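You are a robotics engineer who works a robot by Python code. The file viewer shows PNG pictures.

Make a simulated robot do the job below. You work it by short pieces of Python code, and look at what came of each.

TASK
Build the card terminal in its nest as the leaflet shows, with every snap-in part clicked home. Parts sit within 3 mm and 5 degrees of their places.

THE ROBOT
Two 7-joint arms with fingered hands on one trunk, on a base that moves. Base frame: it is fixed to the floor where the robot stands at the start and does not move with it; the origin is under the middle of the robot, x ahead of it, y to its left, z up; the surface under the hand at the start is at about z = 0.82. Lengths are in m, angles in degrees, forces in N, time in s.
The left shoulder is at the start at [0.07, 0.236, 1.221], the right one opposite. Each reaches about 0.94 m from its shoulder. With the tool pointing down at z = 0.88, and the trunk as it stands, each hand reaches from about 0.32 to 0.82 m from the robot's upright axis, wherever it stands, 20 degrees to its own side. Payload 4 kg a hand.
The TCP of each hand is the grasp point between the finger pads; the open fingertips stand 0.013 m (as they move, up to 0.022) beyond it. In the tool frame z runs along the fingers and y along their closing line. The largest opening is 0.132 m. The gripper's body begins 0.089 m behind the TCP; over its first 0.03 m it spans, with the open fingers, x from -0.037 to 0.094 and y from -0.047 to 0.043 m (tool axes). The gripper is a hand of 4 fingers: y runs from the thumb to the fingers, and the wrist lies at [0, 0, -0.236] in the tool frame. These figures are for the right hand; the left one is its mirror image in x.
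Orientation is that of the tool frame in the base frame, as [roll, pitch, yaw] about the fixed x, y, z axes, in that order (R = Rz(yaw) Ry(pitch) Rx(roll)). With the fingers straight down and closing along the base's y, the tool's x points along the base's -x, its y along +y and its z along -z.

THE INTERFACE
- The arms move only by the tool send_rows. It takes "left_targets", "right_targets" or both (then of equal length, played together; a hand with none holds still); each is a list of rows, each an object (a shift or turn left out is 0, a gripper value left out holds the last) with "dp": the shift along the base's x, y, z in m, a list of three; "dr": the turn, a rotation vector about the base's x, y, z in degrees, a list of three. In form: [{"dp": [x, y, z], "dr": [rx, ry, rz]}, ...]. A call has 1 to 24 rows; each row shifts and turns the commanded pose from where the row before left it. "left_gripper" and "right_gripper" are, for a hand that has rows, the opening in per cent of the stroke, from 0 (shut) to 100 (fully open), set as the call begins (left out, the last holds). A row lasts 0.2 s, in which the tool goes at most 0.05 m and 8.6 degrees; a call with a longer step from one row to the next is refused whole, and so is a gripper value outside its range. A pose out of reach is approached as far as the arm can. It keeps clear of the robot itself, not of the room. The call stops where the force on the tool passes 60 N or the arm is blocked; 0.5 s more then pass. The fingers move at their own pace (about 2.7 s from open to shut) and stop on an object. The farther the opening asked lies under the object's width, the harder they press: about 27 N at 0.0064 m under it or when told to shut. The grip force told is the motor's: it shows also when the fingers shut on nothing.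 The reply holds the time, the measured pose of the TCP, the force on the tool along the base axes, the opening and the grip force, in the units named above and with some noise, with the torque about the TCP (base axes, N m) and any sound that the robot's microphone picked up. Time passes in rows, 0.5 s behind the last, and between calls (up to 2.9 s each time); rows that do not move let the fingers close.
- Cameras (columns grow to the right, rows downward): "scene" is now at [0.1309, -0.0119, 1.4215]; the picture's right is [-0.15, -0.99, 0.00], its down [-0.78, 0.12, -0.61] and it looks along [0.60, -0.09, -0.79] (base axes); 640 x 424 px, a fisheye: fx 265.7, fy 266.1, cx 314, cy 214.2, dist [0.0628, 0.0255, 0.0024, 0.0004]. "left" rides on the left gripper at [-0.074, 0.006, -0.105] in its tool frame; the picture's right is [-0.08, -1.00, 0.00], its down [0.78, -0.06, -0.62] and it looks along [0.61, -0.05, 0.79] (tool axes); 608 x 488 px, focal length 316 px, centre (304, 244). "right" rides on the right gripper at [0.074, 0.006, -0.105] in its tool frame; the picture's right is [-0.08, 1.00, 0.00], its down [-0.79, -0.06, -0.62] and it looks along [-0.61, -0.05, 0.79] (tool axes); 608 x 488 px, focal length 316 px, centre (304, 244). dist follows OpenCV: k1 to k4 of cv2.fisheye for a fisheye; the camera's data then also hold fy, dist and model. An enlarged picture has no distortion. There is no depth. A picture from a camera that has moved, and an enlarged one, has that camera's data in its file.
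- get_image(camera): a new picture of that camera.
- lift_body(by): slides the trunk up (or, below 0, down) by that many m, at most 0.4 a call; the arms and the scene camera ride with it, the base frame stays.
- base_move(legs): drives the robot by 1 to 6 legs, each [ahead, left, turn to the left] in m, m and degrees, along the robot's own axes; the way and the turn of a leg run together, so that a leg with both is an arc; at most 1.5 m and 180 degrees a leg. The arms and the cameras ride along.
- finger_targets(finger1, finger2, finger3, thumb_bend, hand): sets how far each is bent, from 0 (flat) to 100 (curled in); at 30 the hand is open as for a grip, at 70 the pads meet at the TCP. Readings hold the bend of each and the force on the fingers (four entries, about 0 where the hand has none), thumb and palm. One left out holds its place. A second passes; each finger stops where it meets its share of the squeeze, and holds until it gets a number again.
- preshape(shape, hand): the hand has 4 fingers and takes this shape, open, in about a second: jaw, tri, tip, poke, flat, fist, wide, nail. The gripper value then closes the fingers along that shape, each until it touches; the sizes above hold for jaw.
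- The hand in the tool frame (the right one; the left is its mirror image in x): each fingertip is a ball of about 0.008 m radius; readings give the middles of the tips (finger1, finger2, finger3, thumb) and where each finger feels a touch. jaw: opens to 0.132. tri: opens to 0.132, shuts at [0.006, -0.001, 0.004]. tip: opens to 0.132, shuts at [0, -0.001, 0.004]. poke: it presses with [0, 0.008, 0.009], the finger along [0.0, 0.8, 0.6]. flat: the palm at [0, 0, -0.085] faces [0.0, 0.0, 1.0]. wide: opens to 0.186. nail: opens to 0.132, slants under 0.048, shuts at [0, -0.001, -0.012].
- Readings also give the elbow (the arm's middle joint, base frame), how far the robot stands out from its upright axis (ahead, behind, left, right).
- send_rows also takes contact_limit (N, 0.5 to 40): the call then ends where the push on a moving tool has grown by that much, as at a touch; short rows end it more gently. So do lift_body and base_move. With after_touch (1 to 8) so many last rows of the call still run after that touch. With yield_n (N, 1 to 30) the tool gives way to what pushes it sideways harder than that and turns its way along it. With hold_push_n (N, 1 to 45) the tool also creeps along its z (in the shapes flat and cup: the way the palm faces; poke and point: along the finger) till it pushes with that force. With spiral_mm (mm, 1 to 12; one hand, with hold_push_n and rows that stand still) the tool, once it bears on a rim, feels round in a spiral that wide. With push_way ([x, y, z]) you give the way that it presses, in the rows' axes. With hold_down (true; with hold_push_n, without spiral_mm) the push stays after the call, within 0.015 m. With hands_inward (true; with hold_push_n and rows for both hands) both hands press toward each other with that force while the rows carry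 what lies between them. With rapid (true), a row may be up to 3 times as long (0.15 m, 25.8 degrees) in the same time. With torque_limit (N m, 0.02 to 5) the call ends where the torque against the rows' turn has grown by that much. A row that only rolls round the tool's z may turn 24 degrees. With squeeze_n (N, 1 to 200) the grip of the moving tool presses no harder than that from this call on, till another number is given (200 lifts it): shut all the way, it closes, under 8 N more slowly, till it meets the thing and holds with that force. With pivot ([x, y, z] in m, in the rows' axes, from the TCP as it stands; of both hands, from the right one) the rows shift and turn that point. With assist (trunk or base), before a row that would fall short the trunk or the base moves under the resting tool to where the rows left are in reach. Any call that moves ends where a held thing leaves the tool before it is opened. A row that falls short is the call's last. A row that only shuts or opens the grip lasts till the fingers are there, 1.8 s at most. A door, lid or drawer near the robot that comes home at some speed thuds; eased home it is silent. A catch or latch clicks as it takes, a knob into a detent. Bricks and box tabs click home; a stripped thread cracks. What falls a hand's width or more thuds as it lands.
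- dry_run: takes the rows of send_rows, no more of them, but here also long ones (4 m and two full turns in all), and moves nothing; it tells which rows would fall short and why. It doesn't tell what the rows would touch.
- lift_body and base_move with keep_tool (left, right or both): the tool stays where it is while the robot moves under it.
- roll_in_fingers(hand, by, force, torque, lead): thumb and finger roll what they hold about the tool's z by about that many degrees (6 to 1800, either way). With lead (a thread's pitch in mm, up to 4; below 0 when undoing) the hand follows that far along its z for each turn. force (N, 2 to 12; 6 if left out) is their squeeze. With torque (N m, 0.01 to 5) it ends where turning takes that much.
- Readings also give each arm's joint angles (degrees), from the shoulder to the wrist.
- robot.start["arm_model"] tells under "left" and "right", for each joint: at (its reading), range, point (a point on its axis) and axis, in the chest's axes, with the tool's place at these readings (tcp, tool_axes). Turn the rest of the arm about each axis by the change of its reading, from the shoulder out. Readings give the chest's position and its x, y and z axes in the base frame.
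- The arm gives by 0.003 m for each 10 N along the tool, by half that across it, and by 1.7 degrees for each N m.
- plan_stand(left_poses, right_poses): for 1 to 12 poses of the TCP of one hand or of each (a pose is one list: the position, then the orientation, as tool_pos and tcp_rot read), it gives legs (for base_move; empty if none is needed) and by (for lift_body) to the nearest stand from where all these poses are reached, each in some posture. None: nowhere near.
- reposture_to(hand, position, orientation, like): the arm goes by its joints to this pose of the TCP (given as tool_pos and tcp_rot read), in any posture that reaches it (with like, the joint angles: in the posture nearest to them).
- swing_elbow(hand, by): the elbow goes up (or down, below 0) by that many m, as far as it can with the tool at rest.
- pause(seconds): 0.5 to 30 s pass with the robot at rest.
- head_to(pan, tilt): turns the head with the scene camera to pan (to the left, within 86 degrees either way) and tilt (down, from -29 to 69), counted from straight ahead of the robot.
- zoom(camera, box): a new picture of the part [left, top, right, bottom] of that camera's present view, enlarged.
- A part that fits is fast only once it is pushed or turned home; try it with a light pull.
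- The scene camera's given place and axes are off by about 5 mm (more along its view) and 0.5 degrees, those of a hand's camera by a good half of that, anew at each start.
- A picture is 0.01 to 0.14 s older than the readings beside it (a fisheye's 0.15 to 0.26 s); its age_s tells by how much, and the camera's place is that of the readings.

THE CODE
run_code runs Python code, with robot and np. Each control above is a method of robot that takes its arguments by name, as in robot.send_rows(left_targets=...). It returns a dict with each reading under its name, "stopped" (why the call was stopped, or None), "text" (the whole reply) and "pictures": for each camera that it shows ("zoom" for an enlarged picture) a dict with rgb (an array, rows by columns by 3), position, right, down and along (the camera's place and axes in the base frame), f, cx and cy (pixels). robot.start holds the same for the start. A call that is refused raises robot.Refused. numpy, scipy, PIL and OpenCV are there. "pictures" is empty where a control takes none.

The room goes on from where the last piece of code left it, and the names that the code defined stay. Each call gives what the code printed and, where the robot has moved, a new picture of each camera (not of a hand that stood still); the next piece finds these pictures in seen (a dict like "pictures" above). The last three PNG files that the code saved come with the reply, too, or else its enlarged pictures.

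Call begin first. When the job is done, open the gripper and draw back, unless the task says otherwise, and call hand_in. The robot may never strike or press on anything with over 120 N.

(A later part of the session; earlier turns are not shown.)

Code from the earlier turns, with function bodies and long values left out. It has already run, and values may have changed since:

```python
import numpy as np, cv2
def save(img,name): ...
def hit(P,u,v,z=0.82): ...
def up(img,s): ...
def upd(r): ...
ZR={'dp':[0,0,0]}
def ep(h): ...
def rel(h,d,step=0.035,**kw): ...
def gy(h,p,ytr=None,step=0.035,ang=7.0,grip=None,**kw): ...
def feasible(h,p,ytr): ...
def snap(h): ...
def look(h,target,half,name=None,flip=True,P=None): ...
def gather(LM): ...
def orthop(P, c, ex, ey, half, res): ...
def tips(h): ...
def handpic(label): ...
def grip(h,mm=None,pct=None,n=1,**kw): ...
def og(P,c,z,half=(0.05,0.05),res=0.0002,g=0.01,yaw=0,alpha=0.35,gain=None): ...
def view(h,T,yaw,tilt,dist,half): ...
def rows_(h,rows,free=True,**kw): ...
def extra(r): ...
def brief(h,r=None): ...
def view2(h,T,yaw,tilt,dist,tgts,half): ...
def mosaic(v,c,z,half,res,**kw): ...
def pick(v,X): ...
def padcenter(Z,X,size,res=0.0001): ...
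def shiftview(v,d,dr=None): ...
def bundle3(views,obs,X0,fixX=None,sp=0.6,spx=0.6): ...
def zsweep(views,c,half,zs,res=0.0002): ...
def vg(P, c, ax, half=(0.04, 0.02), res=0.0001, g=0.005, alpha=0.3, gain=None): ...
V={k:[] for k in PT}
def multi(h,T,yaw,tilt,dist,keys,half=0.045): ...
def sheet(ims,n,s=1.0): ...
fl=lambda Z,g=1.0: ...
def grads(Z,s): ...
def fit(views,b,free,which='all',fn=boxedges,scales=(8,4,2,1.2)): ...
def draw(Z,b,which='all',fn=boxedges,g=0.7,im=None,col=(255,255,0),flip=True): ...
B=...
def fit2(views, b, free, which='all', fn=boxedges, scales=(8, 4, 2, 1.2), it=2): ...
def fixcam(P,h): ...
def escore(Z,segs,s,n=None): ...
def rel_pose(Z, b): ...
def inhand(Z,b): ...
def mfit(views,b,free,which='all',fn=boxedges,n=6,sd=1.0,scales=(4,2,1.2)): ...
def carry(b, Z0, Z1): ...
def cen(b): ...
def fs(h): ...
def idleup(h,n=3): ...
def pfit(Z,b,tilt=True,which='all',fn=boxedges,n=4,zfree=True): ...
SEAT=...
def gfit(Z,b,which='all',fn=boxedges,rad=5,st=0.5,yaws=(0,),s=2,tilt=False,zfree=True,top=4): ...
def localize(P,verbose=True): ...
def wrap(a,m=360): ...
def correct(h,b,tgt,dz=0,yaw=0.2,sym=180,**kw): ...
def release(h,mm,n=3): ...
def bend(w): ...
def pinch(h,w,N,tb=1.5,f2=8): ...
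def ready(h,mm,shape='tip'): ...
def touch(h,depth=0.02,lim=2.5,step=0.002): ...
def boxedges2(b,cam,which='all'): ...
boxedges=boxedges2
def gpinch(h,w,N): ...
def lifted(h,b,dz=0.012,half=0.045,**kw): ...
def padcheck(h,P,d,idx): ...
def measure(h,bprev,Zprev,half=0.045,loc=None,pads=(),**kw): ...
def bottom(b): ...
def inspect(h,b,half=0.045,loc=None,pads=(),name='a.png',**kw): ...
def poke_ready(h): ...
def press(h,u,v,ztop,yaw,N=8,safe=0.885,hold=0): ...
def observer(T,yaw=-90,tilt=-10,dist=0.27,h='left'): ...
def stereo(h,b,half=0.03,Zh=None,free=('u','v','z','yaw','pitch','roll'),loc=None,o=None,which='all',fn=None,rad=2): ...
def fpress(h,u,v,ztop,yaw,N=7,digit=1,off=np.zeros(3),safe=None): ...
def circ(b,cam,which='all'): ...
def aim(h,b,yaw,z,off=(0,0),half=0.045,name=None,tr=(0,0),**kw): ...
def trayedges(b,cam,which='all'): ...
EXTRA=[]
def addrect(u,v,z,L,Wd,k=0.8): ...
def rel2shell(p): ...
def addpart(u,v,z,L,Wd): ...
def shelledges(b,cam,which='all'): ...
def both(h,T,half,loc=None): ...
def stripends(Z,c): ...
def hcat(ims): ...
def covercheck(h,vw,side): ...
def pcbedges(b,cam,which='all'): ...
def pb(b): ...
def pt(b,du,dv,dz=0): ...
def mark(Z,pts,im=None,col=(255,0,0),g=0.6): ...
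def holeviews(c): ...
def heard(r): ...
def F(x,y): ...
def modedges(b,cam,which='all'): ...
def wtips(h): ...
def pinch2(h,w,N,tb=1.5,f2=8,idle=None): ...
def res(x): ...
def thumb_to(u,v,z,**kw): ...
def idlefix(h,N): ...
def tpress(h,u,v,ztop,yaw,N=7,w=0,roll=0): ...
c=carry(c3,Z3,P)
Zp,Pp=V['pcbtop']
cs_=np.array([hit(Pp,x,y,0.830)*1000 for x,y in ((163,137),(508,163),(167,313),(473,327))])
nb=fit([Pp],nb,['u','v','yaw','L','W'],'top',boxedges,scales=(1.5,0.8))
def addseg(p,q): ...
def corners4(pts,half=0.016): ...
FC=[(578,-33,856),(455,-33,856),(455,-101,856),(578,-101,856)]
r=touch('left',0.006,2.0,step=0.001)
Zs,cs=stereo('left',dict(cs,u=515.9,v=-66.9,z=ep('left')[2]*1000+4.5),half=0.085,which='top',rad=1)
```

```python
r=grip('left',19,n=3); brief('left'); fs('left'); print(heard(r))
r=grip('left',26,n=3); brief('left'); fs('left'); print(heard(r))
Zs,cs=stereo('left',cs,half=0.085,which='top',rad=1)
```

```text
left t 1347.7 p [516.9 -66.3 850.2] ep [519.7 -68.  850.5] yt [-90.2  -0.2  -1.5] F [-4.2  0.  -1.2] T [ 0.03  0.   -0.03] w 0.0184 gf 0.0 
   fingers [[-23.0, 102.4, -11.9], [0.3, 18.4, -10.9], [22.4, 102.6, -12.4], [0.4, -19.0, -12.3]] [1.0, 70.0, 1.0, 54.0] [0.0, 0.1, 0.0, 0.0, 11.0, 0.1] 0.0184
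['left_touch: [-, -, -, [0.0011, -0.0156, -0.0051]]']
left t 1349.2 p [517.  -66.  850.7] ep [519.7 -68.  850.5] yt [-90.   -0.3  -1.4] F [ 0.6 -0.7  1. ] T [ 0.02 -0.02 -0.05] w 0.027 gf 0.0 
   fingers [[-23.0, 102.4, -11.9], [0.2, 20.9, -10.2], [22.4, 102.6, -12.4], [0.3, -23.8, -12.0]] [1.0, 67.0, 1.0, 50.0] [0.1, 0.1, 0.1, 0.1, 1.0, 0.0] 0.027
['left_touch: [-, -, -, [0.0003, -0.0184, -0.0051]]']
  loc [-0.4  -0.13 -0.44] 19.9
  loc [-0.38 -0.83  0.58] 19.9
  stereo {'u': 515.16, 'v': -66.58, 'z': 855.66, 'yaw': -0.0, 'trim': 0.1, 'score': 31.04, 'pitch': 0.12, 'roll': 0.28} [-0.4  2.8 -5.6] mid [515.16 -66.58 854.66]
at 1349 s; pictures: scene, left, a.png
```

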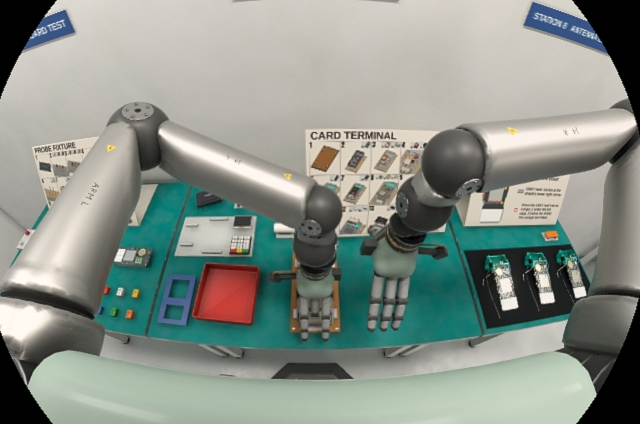

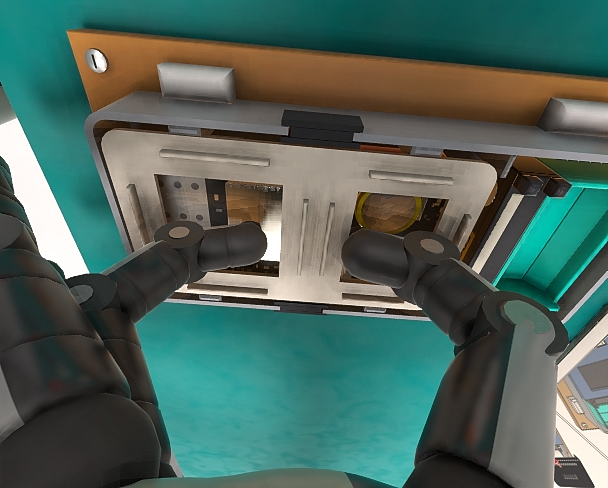

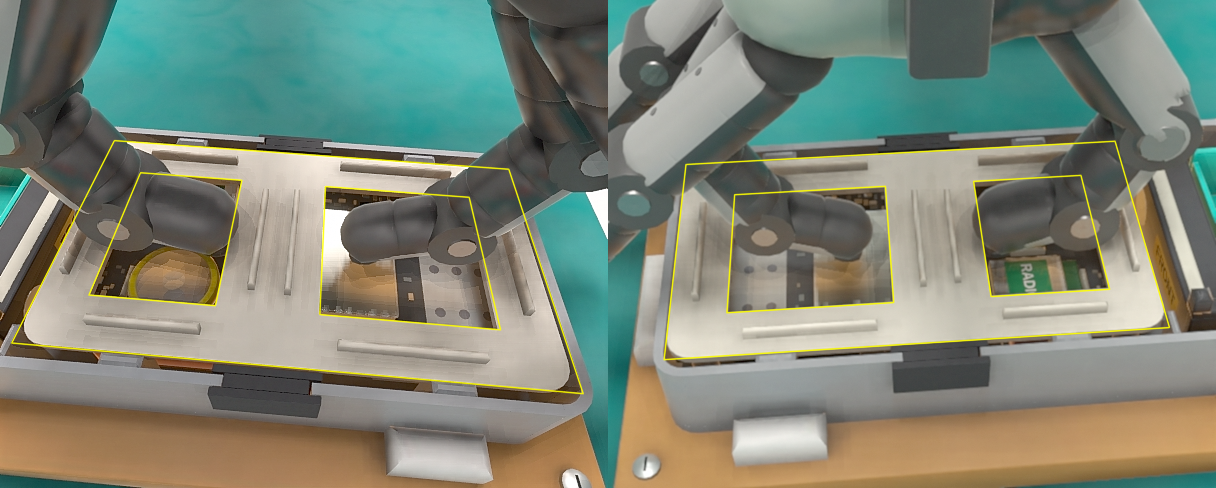

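```python
r=rel('left',[0.003,0,0],step=0.0015); fs('left'); print(heard(r))
r=rel('left',[0,0,0.03],step=0.003); fs('left'); print(heard(r))
gy('right',[0.56,-0.25,0.99],[90,-5])
rel('left',[0,0,0.04],step=0.02)
upd(robot.preshape(shape='wide',hand='left'))
observer([0.525,-0.067,0.855],yaw=-90,tilt=25,dist=0.20,h='left')
P=snap('left'); d,s=localize(P); Z,_=look('left',[0.516,-0.067,0.855],0.08,P=P); shiftview([Z,P],d); V['frametop']=(Z,P)
FR=gfit(Z,dict(cs,pitch=0,roll=0),which='top',rad=1.5); print(pb(FR))
save(og(Z,[0.5155,-0.0668],0.8575,(0.071,0.046),0.00014,g=0.005,alpha=0.2),'a.png')
```

```text
fingers [[-23.0, 102.4, -11.9], [0.2, 20.9, -10.2], [22.4, 102.6, -12.4], [-0.6, -22.2, -12.1]] [1.0, 67.0, 1.0, 52.0] [0.1, 0.1, 0.1, 0.0, 0.1, 0.0] 0.0258
[]
   fingers [[-23.0, 102.4, -11.9], [0.2, 20.9, -10.2], [22.4, 102.6, -12.4], [-0.6, -22.2, -12.1]] [1.0, 67.0, 1.0, 52.0] [0.0, 0.0, 0.0, 0.1, 0.1, 0.0] 0.0258
[]
observer [ 0.521 -0.046  0.923] True
  loc [ 1.02 -0.2   0.56] 29.8
{'u': 515.77, 'v': -66.88, 'z': 854.83, 'yaw': 0.05, 'trim': 0.1, 'score': 46.15, 'pitch': 0.0, 'roll': 0.0}
at 1358 s; pictures: scene, right, left, a.png
```

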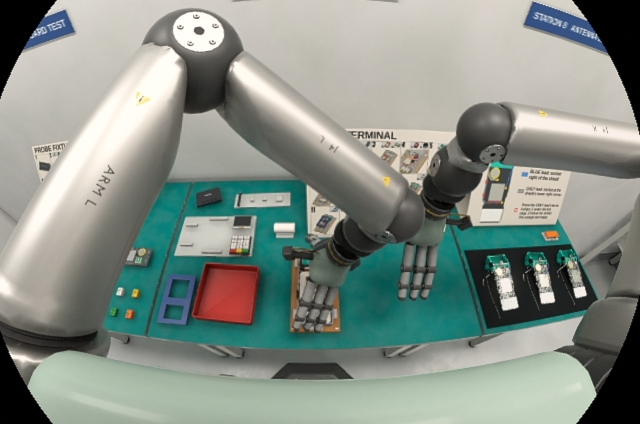

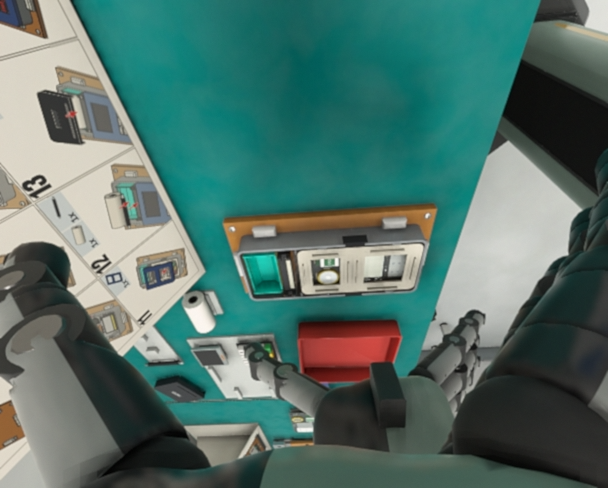

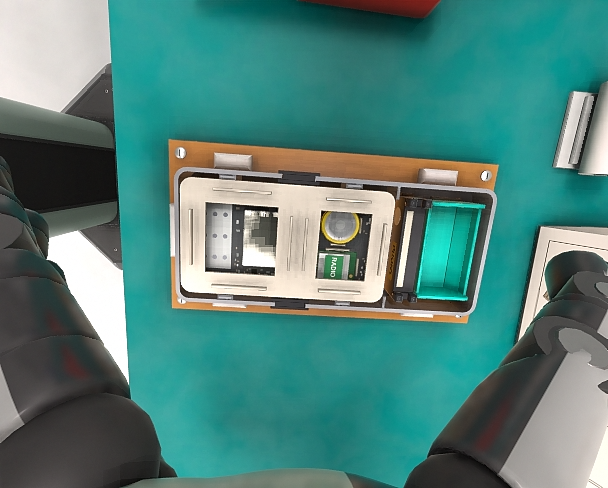

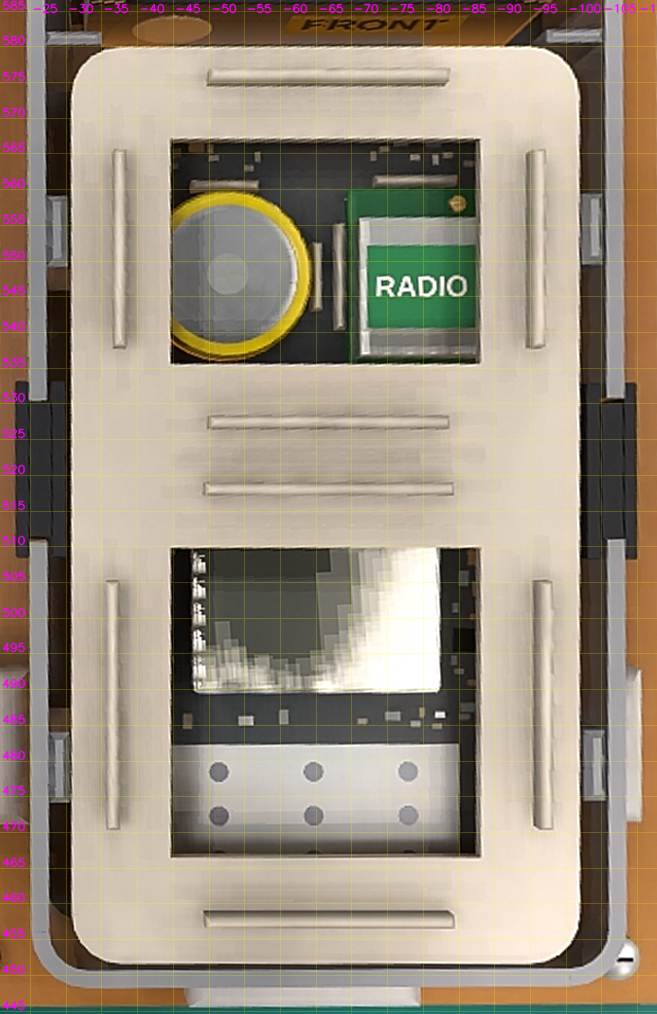

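```python
SEAT['key']=(488.05,-66.8); SEAT['disp']=(551.55,-66.8)
addpart(FR['u'],FR['v'],854.8,130.15,72.0)
observer([0.705,0.142,0.838],yaw=-90,tilt=25,dist=0.21,h='left')
P=snap('left'); V['key1']=look('left',[0.668,0.142,0.838],0.045,P=P)[0]; V['disp1']=look('left',[0.746,0.143,0.837],0.045,P=P)[0]
k=dict(u=668,v=142,z=834,yaw=1.2,L=58,W=58,H=2)
k=gfit(V['key1'],k,which='top',rad=4,zfree=False); k=fit([V['key1'],V['key2']],k,['u','v','z','yaw','L','W'],'all',scales=(3,1.5)); print(pb(k),k['L'],k['W'])
dsp=dict(u=746,v=143,z=837,yaw=1.2,L=46,W=56,H=5)
dsp=gfit(V['disp1'],dsp,which='top',rad=4,zfree=False); dsp=fit([V['disp1'],V['disp2']],dsp,['u','v','z','yaw','L','W','H'],'all',scales=(3,1.5)); print(pb(dsp),dsp['L'],dsp['W'],dsp['H'])
save(np.vstack([np.hstack([draw(V['key1'],k),draw(V['key2'],k)]),np.hstack([draw(V['disp1'],dsp),draw(V['disp2'],dsp)])]),'a.png')
save(og(V['key1'],[k['u']/1000,k['v']/1000],0.842,(0.034,0.034),0.00008,g=0.005,alpha=0.2),'b.png')
```

```text
observer [0.7   0.165 0.916] True
{'u': 664.57, 'v': 141.81, 'z': 834.17, 'yaw': 1.21, 'score': 21.88} 57.83039735960397 58.0771529773302
{'u': 745.91, 'v': 145.68, 'z': 837.16, 'yaw': 1.24, 'score': 23.1} 45.06790079935975 56.26148528133859 4.880091185440525
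at 1360 s; pictures: scene, left, a.png, b.png
```

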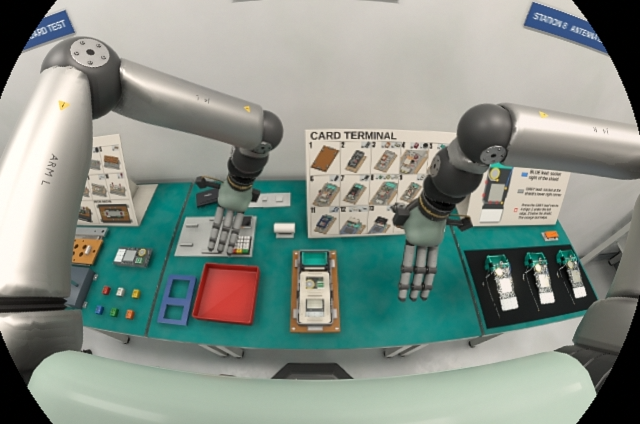

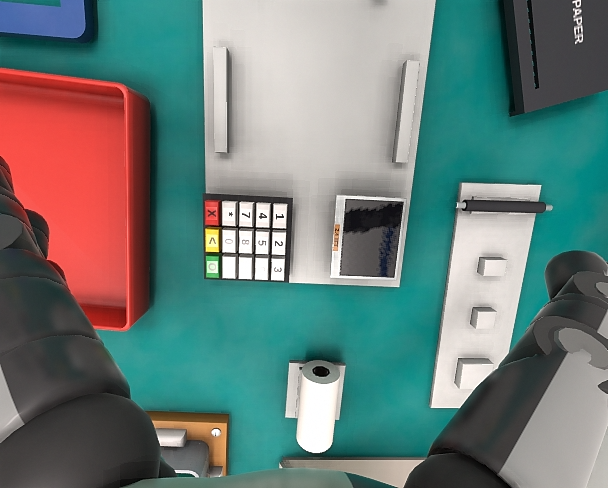

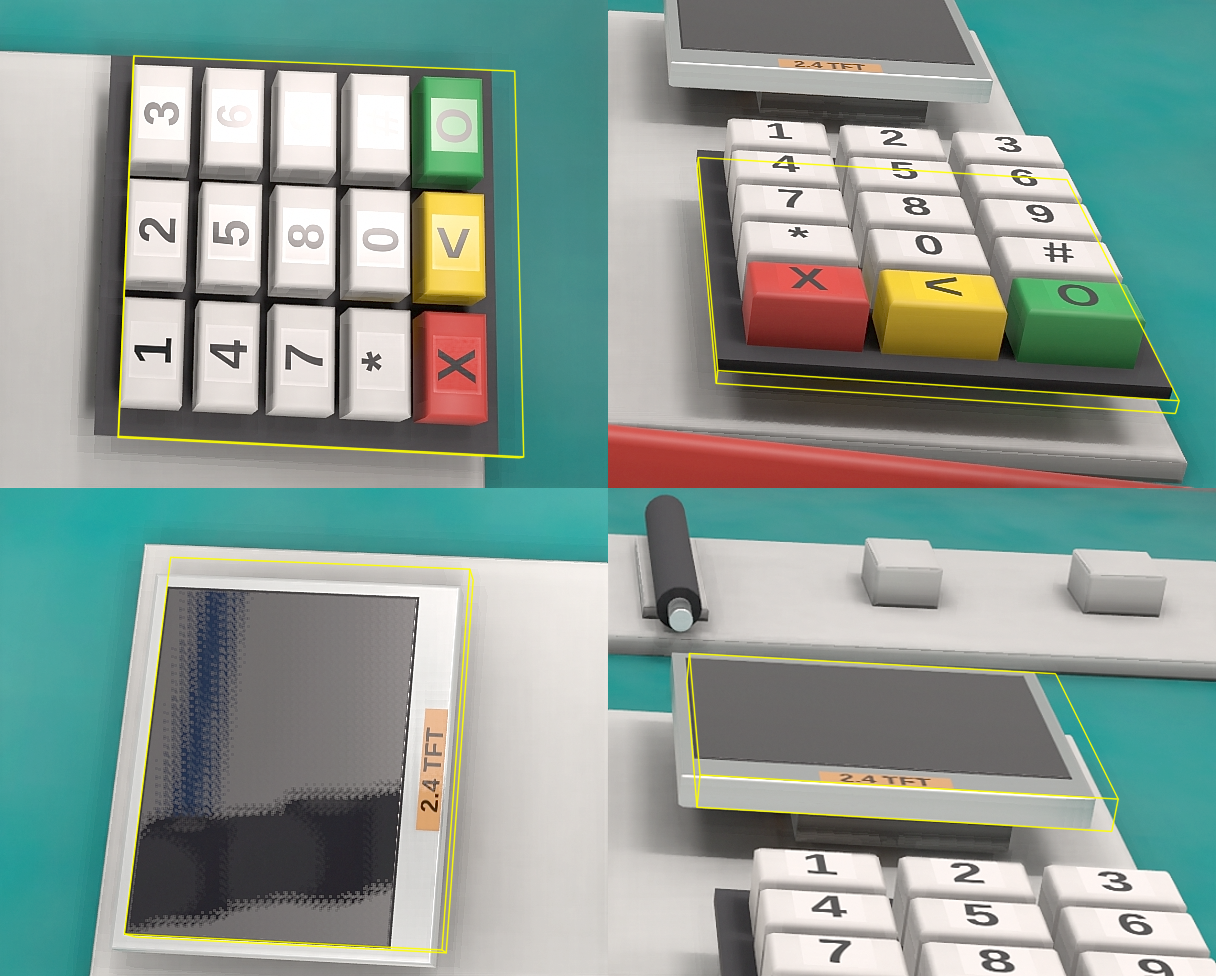

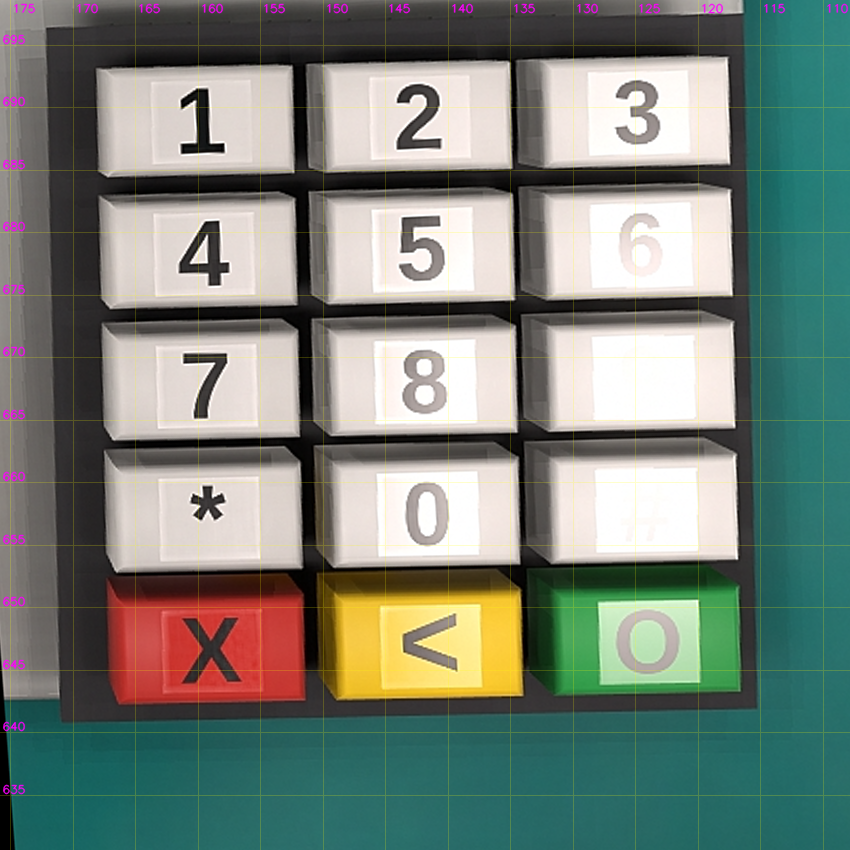

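```python
k=dict(u=668.1,v=141.8,z=834.2,yaw=1.2,L=58,W=58,H=2,rects=[(0,0,51.3,49.3,8.5)])
k=fit([V['key1'],V['key2']],k,['u','v','z','yaw'],'all',scales=(2,1.2)); print(pb(k)); B['key']=k
dsp=dict(u=746.3,v=148,z=837.1,yaw=1.2,L=46,W=56,H=5,rects=[(2,0,38.5,52,0)])
dsp=gfit(V['disp1'],dsp,which='top',rad=2.5,zfree=False); dsp=fit([V['disp1'],V['disp2']],dsp,['u','v','z','yaw','L','W','H'],'all',scales=(2,1.2)); print(pb(dsp),dsp['L'],dsp['W'],dsp['H']); B['disp']=dsp
save(np.vstack([np.hstack([draw(V['key1'],k),draw(V['key2'],k)]),np.hstack([draw(V['disp1'],dsp),draw(V['disp2'],dsp)])]),'b.png')
print(feasible('left',[0.488,-0.0668,0.867],[-90,0,-2]))
gy('left',[0.668,0.142,0.92],[-88.8,0,-2]); ready('left',57,'tip')
gy('left',[k['u']/1000,k['v']/1000,0.866],[-88.8,0,-2],step=0.012); print(wtips('left'))
Z,P=look('left',cen(k),0.055); c=gfit(Z,k,zfree=False,rad=2); print(pb(c),rel_pose(Z,c).round(1))
save(up(draw(Z,c),1.5),'a.png')
```

```text
{'u': 668.15, 'v': 141.8, 'z': 833.61, 'yaw': 1.04, 'score': 20.61}
{'u': 747.56, 'v': 148.12, 'z': 836.38, 'yaw': 1.25, 'score': 26.67} 45.29164949145091 56.05970193157202 4.901242779749885
(True, 'every row is in reach')
   fingers [[-23.4, 100.6, -10.0], [0.1, 35.7, 5.5], [23.0, 101.6, -12.2], [0.1, -38.9, 3.8]] [2.0, 53.0, 2.0, 52.0] [0.0, 0.0, 0.0, 0.0, 0.1, 0.0] 0.0578
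[[568.1 163.5 879.9]
 [632.7 141.2 861.9]
 [568.  117.1 882.2]
 [707.3 142.7 860.6]]
{'u': 667.5, 'v': 141.59, 'z': 833.61, 'yaw': 1.2, 'score': 22.22} [ -1.2  -0.5 -31.9]
at 1367 s; pictures: scene, left, b.png, a.png
```

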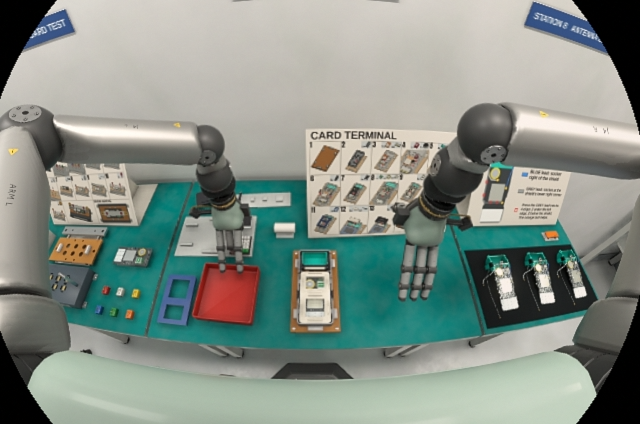

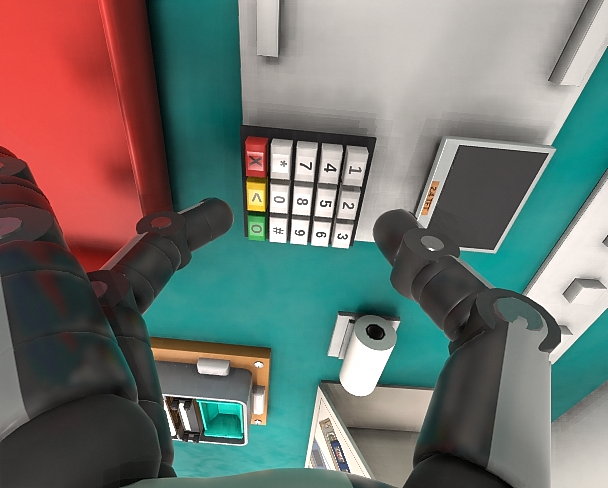

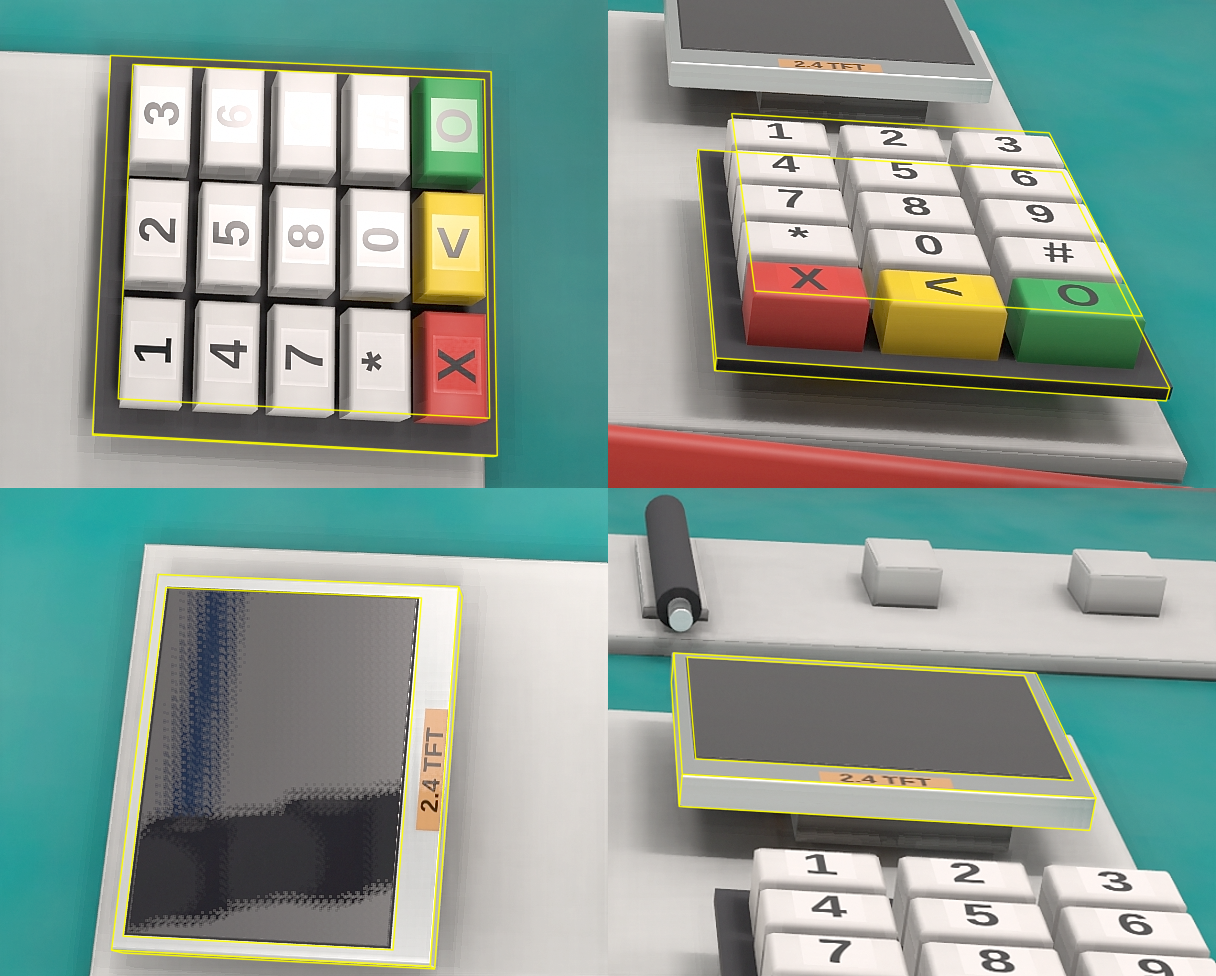

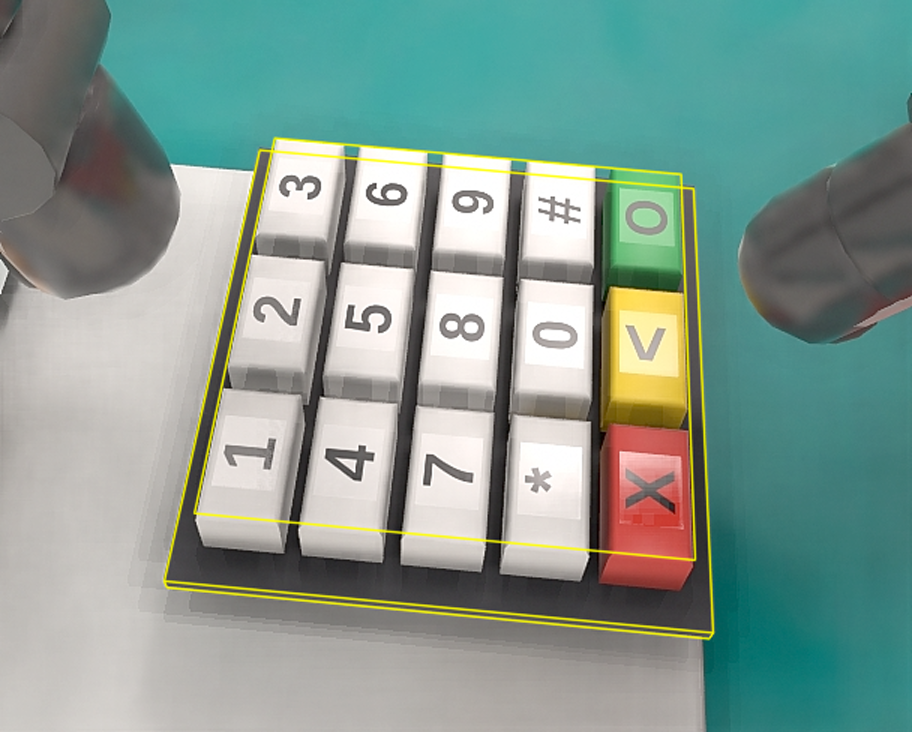

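```python
d=rel_pose(Z,c)
gy('left',ep('left')+np.array([d[0],d[1],-12])/1000,[-88.8,0,-1.5],step=0.005)
r=rel('left',[0,0,0.8452-ep('left')[2]],step=0.002,contact_limit=2.5); brief('left'); print(heard(r),wtips('left'))
Z0,P=look('left',cen(c),0.055); c0=gfit(Z0,c,zfree=False,rad=2); print(pb(c0),inhand(Z0,c0).round(1))
r=rows_('left',[ZR]*5,left_gripper=40/132*100,squeeze_n=6); fs('left'); print(heard(r))
r=rel('left',[0,0,0.006],step=0.002); brief('left'); fs('left'); print(heard(r))
Z1,P=look('left',cen(c0)+[0,0,0.006],0.055); c1=gfit(Z1,carry(c0,Z0,Z1),rad=2,tilt=True); print(pb(c1),inhand(Z1,c1).round(1))
save(up(draw(Z1,c1),1.5),'a.png'); look('right',[0.668,0.142,0.845],0.06,'b.png')
```

```text
left t 1369.6 p [667.7 141.2 845.9] ep [667.4 141.7 845.3] yt [-88.9   0.   -1.7] F [-0.1 -0.2  0.1] T [ 0.01  0.01 -0.01] w 0.0577 gf 0.0 
[] [[566.7 163.2 858.3]
 [631.6 140.9 840.9]
 [566.7 116.8 860.5]
 [706.2 142.3 840.4]]
{'u': 668.19, 'v': 142.35, 'z': 833.61, 'yaw': 1.18, 'score': 19.5} [-0.4 -1.4 12.1]
   fingers [[-23.8, 87.4, -0.8], [0.2, 31.6, 5.1], [22.7, 83.0, 1.3], [0.0, -32.3, 3.9]] [17.0, 56.0, 21.0, 56.0] [0.0, 5.9, 0.0, 0.0, 6.3, 0.0] 0.0458
['left_touch: [-, [0.0, 0.025, 0.0054], -, [-0.0004, -0.027, 0.0052]]']
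left t 1372.5 p [666.1 142.1 852.5] ep [667.2 141.8 851.5] yt [-88.9   0.   -1.7] F [-0.6 -0.5 -0.9] T [-0.    0.01  0.02] w 0.0456 gf 5.3 
   fingers [[-22.9, 82.2, 1.6], [0.2, 31.6, 5.1], [22.1, 77.9, 4.0], [0.0, -32.3, 3.9]] [22.0, 56.0, 26.0, 56.0] [0.0, 5.8, 0.3, 0.0, 5.8, 0.0] 0.0456
['left_touch: [-, [0.0001, 0.0254, 0.0051], [0.0223, 0.0712, 0.0045], [0.0005, -0.026, 0.0051]]']
{'u': 666.75, 'v': 142.23, 'z': 838.74, 'yaw': 1.04, 'score': 17.81, 'pitch': -0.0, 'roll': -0.71} [-0.3 -0.5 12.8]
at 1373 s; pictures: scene, left, a.png, b.png
```

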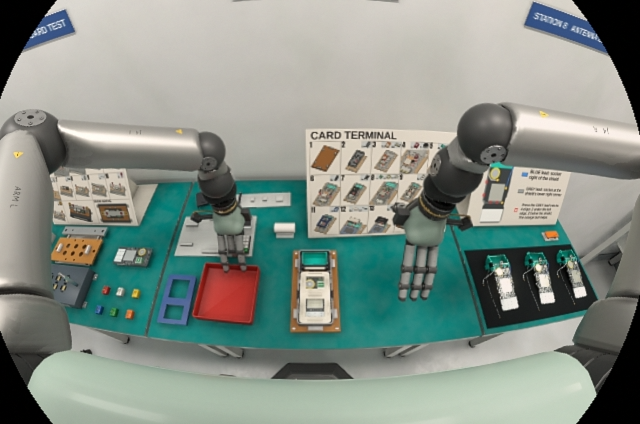

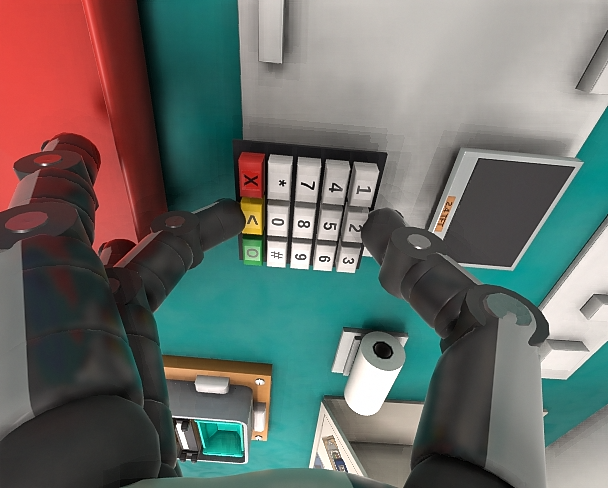

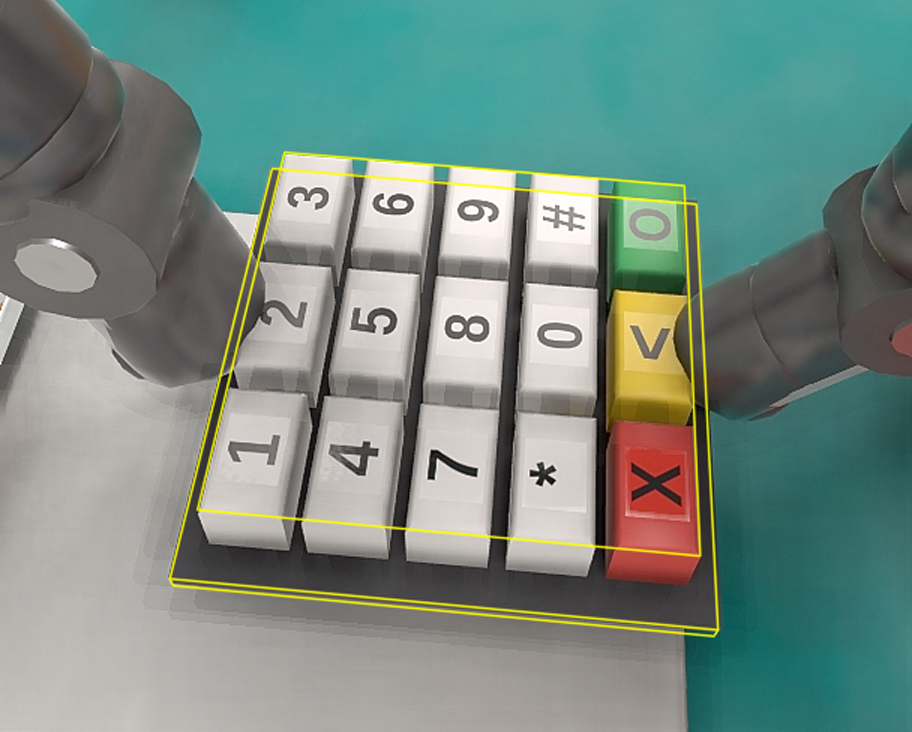

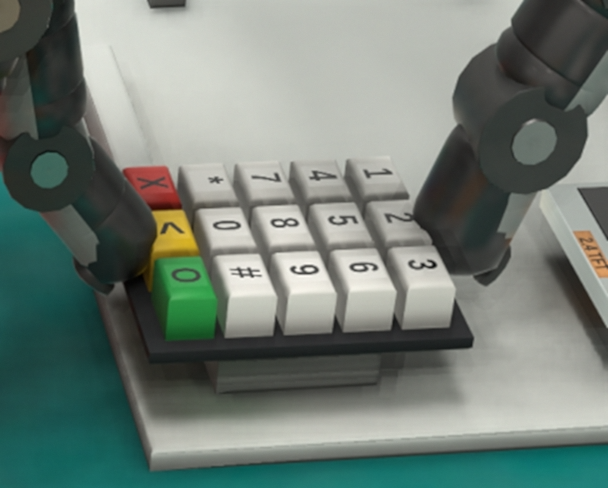

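```python
rows_('left',[{'dp':[-0.002,0,0.001]},{'dp':[0,0,0.005]},{'dp':[0,0,0.008]},{'dp':[0,0,0.012]},{'dp':[0,0,0.015]},ZR]); fs('left')
gy('left',[0.4878,-0.0671,0.895],[-89.8,0,-1.7],step=0.015); fs('left')
gy('left',[0.4878,-0.0671,0.880],[-89.8,0,-1.7],step=0.005,contact_limit=2.5); brief('left')
observer([0.51,-0.067,0.86],yaw=90,tilt=-5,dist=0.29,h='right')
P=snap('left'); c=carry(c1,Z1,P); print(pb(c))
Zs,cs=stereo('left',c,half=0.055,rad=1.5)
```

```text
fingers [[-23.1, 81.8, 3.1], [0.2, 31.6, 5.1], [22.1, 77.9, 4.0], [0.0, -32.3, 3.9]] [23.0, 56.0, 26.0, 56.0] [0.0, 5.9, 0.0, 0.0, 5.9, 0.1] 0.0456
   fingers [[-23.1, 81.8, 3.1], [0.2, 31.6, 5.1], [22.1, 77.9, 4.0], [0.0, -32.3, 3.9]] [23.0, 56.0, 26.0, 56.0] [0.1, 5.7, 0.1, 0.0, 5.8, 0.1] 0.0456
left t 1379.5 p [487.  -67.3 880.4] ep [487.5 -67.2 880.1] yt [-89.9   0.   -1.4] F [-0.5 -0.5 -0.4] T [-0.01  0.01 -0.01] w 0.0456 gf 6.5 
observer [ 0.501 -0.18   0.975] True
{'u': 487.1, 'v': -66.79, 'z': 867.43, 'yaw': 0.08, 'score': 17.81, 'pitch': -0.27, 'roll': -0.88}
  loc [ 0.97 -0.52  0.27] 20.1
  loc [-0.61 -0.55  0.78] 20.0
  stereo {'u': 487.66, 'v': -67.09, 'z': 868.44, 'yaw': -0.07, 'score': 19.6, 'pitch': -0.77, 'roll': 0.65} [-0.5 -0.1 12.1] mid [487.68 -67.08 867.44]
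at 1381 s; pictures: scene, right, left, a.png
```

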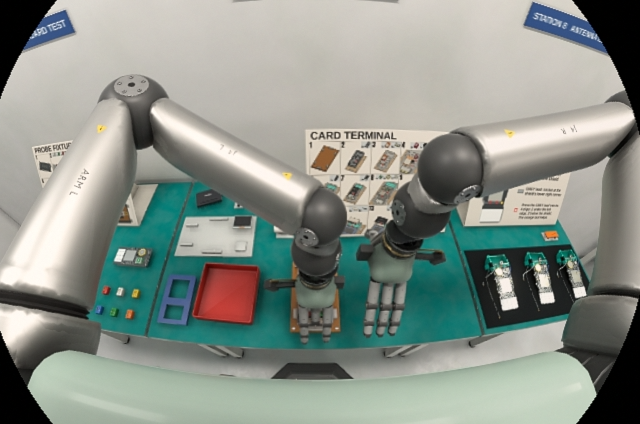

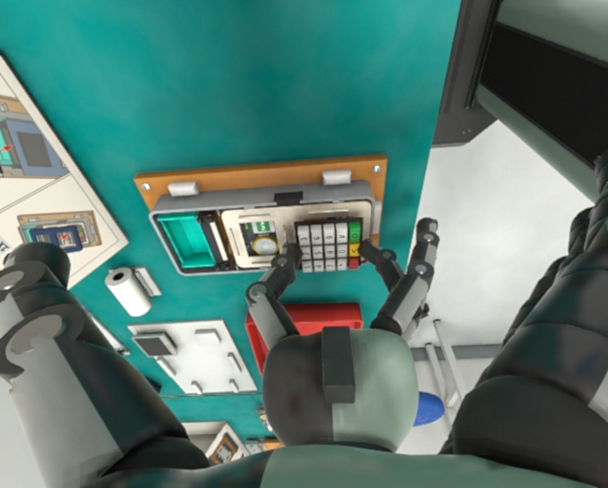

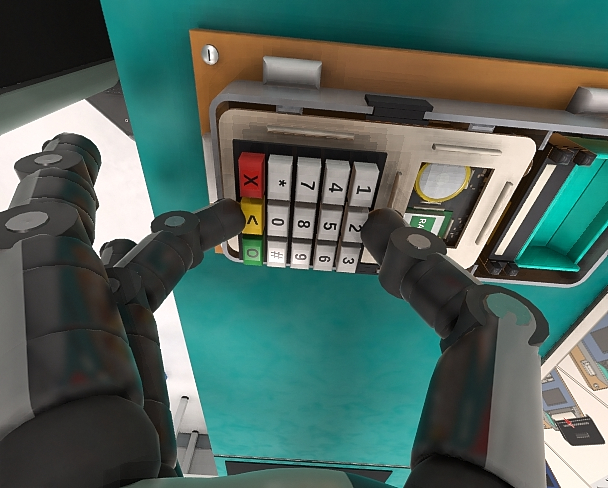

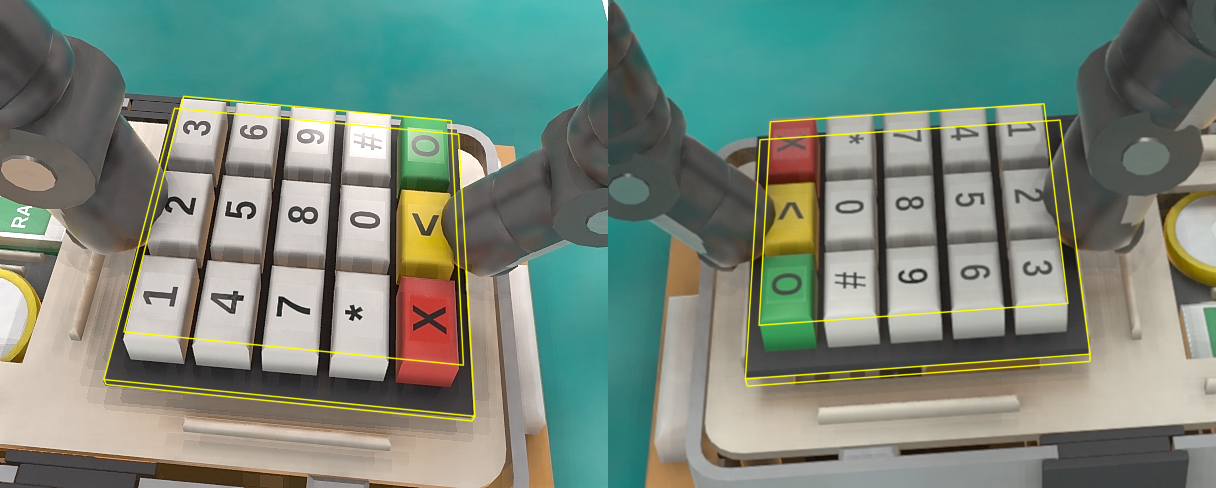

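```python
import inspect
print(cs); print(SEAT); print(B)
brief() if False else None
Z,cs2=stereo('left',cs,40)
print(cs2)
```

```text
{'u': np.float64(487.66366846962717), 'v': np.float64(-67.09474334806734), 'z': np.float64(868.4355711650828), 'yaw': np.float64(-0.06922912158744413), 'L': 58, 'W': 58, 'H': 2, 'rects': [(0, 0, 51.3, 49.3, 8.5)], 'score': np.float64(19.601999688079804), 'pitch': np.float64(-0.7675381084393047), 'roll': np.float64(0.6455943943893148)}
{'bat': (540.3, -53.6), 'rdr': (482.2, -66.95), 'sw': (551.5, -89.7), 'spk': (518.4, -88.8), 'tray': (621.3, -66.4), 'prn': (594.6, -66.4), 'cell': (549.6, -53.7), 'module': (549.75, -81.65), 'shield': (507.5, -67.25), 'frame': (515.4, -66.9), 'key': (488.05, -66.8), 'disp': (551.55, -66.8)}
{'bat': {'u': np.float64(544.9056125708112), 'v': np.float64(32.40257011479872), 'z': np.float64(829.6336015644678), 'yaw': np.float64(-1.909623310157234), 'L': np.float64(56.20955214030288), 'W': np.float64(36.076561149916984), 'H': np.float64(9.969596661213425), 'score': np.float64(24.948635391134715)}, 'prn': {'u': np.float64(457.5859431733955), 'v': np.float64(47.040761096911304), 'z': 840.2, 'yaw': np.float64(9.477463977494244), 'L': 66, 'W': 14, 'H': 20, 'rects': [(0, -2.6, 50, 4.1, 0.1)], 'score': np.float64(20.386721556617704)}, 'tray': {'u': np.float64(642.0819175875424), 'v': np.float64(36.45827297396217), 'z': np.float64(835.9264205700518), 'yaw': np.float64(3.902704629274961), 'L': np.float64(63.33996567596893), 'W': np.float64(34.147318373687284), 'H': 17, 'e': np.float64(5.194232844735858), 'score': np.float64(24.765083325067565)}, 'sw': {'u': 518.9, 'v': -170.4, 'z': 829, 'yaw': 23.9, 'L': 20, 'W': 14, 'H': 9, 'rects': [(0, 0, 12.6, 8, 0.2)]}, 'sc1': {'u': 538.5, 'v': -211.9, 'z': 831.2, 'yaw': 36.45, 'L':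 24.8, 'W': 7.05, 'H': 11.2, 'rects': [(0, 0, 19.4, 3.3, 0)]}, 'rdr': {'u': 782, 'v': 47.1, 'z': 828.3, 'yaw': 0.35, 'L': 34, 'W': 54, 'H': 8.3, 'rects': [(3.0, 0, 24.2, 48.3, 0.2), (-13.55, 0, 5.1, 48.3, 0.1)]}, 'spk': {'u': 688, 'v': 89, 'z': 827.5, 'yaw': 0, 'L': 20, 'H': 7.5, 'circs': [(np.float64(17.548302635308705), 0), (20, -0.5)]}, 'pcb': {'u': np.float64(704.3130890391603), 'v': np.float64(312.26599506012235), 'z': 834, 'yaw': np.float64(1.4313667376683035), 'L': np.float64(127.32259593201468), 'W': np.float64(59.904351865269064), 'H': 1.6, 'rects': [(-48.7, 0, 27.6, 43.2, 0.1), (-7.9, 0, 37.0, 35.0, 2.5)], 'holes': [(-57.7, -24.9, 4.3, 0), (-57.7, 24.9, 4.3, 0), (57.7, -24.9, 4.3, 0), (57.7, 24.9, 4.3, 0), (34.1, 13.0, 10, 0.1)], 'score': np.float64(27.63747407924607)}, 'mod': {'u': np.float64(858.2232182220918), 'v': np.float64(72.70436940226337), 'z': 825.2, 'yaw': np.float64(-88.01796513621058), 'pitch': 0, 'roll': 0, 'L': 26, 'W': 20, 'H': 1.0, 'cu': np.float64(-1.870919384945823), 'ch': np.float64(2.8273664320761234), 'cL': np.float64(19.928908701458077), 'cW': np.float64(17.993051268674346), 'score': np.float64(34.2039379765709)}, 'shield': {'u': np.float64(842.7575610486658), 'v': np.float64(45.82806411289218), 'z': np.float64(832.1618446205373), 'yaw': np.float64(1.5598593409639747), 'L': 37.8, 'W': 36.0, 'H': 0.6, 'score': np.float64(21.067935697641605)}, 'frame': {'u': np.float64(705.3094158727047), 'v': np.float64(227.51167015279327), 'z': 834, 'yaw': np.float64(1.1786394865548213), 'L': np.float64(130.15443739435943), 'W': np.float64(72.03202652856257), 'H': 2, 'trim': 0.1, 'rects': [(-27.95, 0, 44, 44, 0), (36.05, 0, 32, 44, 0)], 'score': np.float64(33.22727031226819)}, 'key': {'u': np.float64(668.1468321984788), 'v': np.float64(141.79918207104146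), 'z': np.float64(833.6073636108567), 'yaw': np.float64(1.042598690598429), 'L': 58, 'W': 58, 'H': 2, 'rects': [(0, 0, 51.3, 49.3, 8.5)], 'score': np.float64(20.61264687224776)}, 'disp': {'u': np.float64(747.5642573579557), 'v': np.float64(148.1187114417604), 'z': np.float64(836.3830522417616), 'yaw': np.float64(1.245580014610562), 'L': np.float64(45.29164949145091), 'W': np.float64(56.05970193157202), 'H': np.float64(4.901242779749885), 'rects': [(2, 0, 38.5, 52, 0)], 'score': np.float64(26.666603704138787)}}
  loc [ 0.98 -0.51  0.28] 19.4
  loc [-0.61 -0.55  0.78] 20.6
  stereo {'u': 488.15, 'v': -70.63, 'z': 862.46, 'yaw': 0.12, 'score': 26.93, 'pitch': -0.27, 'roll': -9.28} [ 3.  -0.7 18.1] mid [488.15 -70.79 861.47]
{'u': np.float64(488.1482570801451), 'v': np.float64(-70.63103388127385), 'z': np.float64(862.4587619608326), 'yaw': np.float64(0.12486658293741074), 'L': 58, 'W': 58, 'H': 2, 'rects': [(0, 0, 51.3, 49.3, 8.5)], 'score': np.float64(26.9329429657446), 'pitch': np.float64(-0.2729856781818691), 'roll': np.float64(-9.275530424266325)}
at 1381 s; pictures: a.png
```

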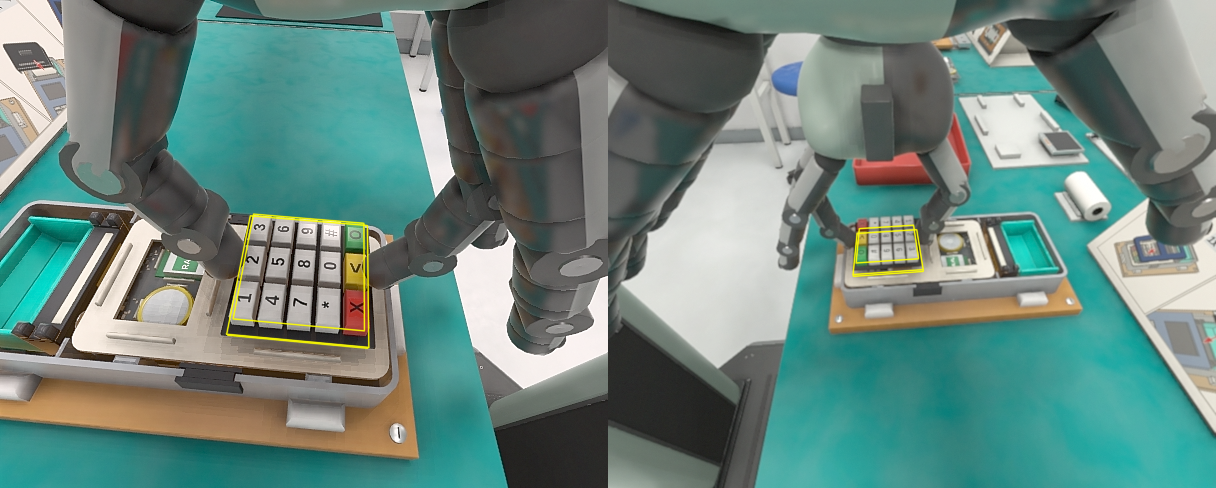

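```python
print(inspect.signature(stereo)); 
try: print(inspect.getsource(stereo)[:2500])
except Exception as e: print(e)
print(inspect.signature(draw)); print(type(Z))
brief('left'); fs('left')
c=cs
corners4([pt(c,29,29,0),pt(c,-29,29,0),pt(c,29,-29,0),pt(c,-29,-29,0)],0.02)
```

```text
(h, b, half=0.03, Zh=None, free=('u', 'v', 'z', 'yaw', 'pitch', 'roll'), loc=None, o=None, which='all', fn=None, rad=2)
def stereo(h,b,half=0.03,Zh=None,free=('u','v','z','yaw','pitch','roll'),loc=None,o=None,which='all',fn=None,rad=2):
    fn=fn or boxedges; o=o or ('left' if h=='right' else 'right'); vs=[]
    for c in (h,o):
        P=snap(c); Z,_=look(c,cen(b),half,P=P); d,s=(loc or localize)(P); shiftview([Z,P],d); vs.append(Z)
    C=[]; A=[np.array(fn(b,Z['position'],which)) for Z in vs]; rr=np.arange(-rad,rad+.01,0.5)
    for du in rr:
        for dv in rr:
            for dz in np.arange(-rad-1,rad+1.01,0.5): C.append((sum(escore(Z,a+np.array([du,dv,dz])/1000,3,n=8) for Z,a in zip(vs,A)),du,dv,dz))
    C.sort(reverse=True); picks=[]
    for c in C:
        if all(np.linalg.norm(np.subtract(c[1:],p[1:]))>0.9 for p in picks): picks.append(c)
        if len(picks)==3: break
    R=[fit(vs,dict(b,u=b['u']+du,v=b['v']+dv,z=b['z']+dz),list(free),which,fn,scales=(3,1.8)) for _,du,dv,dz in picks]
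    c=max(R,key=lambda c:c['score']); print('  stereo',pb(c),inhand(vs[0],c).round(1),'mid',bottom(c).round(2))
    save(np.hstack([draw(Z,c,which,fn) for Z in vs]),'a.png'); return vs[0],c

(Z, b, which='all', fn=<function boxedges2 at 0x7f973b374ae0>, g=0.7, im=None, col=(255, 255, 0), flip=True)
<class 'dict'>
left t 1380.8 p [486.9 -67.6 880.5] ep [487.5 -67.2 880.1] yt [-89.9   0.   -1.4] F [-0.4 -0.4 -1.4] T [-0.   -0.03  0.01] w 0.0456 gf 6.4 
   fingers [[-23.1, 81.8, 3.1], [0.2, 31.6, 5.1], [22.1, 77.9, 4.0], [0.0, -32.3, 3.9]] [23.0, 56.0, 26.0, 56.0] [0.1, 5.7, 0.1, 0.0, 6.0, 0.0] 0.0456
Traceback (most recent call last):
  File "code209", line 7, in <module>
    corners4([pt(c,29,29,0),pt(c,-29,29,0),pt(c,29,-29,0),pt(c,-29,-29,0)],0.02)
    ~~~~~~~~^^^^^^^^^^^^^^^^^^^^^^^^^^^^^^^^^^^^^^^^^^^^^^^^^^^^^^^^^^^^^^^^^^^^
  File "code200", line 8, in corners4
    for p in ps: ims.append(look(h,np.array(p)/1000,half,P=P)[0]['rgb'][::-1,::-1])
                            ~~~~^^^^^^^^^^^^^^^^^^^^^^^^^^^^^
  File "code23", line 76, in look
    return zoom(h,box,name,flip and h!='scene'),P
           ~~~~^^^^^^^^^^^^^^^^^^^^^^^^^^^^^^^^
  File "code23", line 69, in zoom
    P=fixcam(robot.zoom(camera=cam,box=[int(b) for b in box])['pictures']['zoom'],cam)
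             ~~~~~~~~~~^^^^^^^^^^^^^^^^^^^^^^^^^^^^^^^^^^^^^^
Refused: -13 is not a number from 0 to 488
at 1381 s; pictures: none, as the robot has not moved
```

```python
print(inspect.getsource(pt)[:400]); print(pt(cs,29,29,0))
Z,cs2=stereo('left',cs,0.045)
```

```text
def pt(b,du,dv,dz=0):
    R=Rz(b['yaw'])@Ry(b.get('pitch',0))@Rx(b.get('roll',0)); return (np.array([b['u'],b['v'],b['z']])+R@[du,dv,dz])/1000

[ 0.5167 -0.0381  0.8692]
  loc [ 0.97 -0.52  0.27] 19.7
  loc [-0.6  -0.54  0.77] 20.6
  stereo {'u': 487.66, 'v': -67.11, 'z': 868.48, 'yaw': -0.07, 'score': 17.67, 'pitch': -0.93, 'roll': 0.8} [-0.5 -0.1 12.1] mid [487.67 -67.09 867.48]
at 1381 s; pictures: a.png
```

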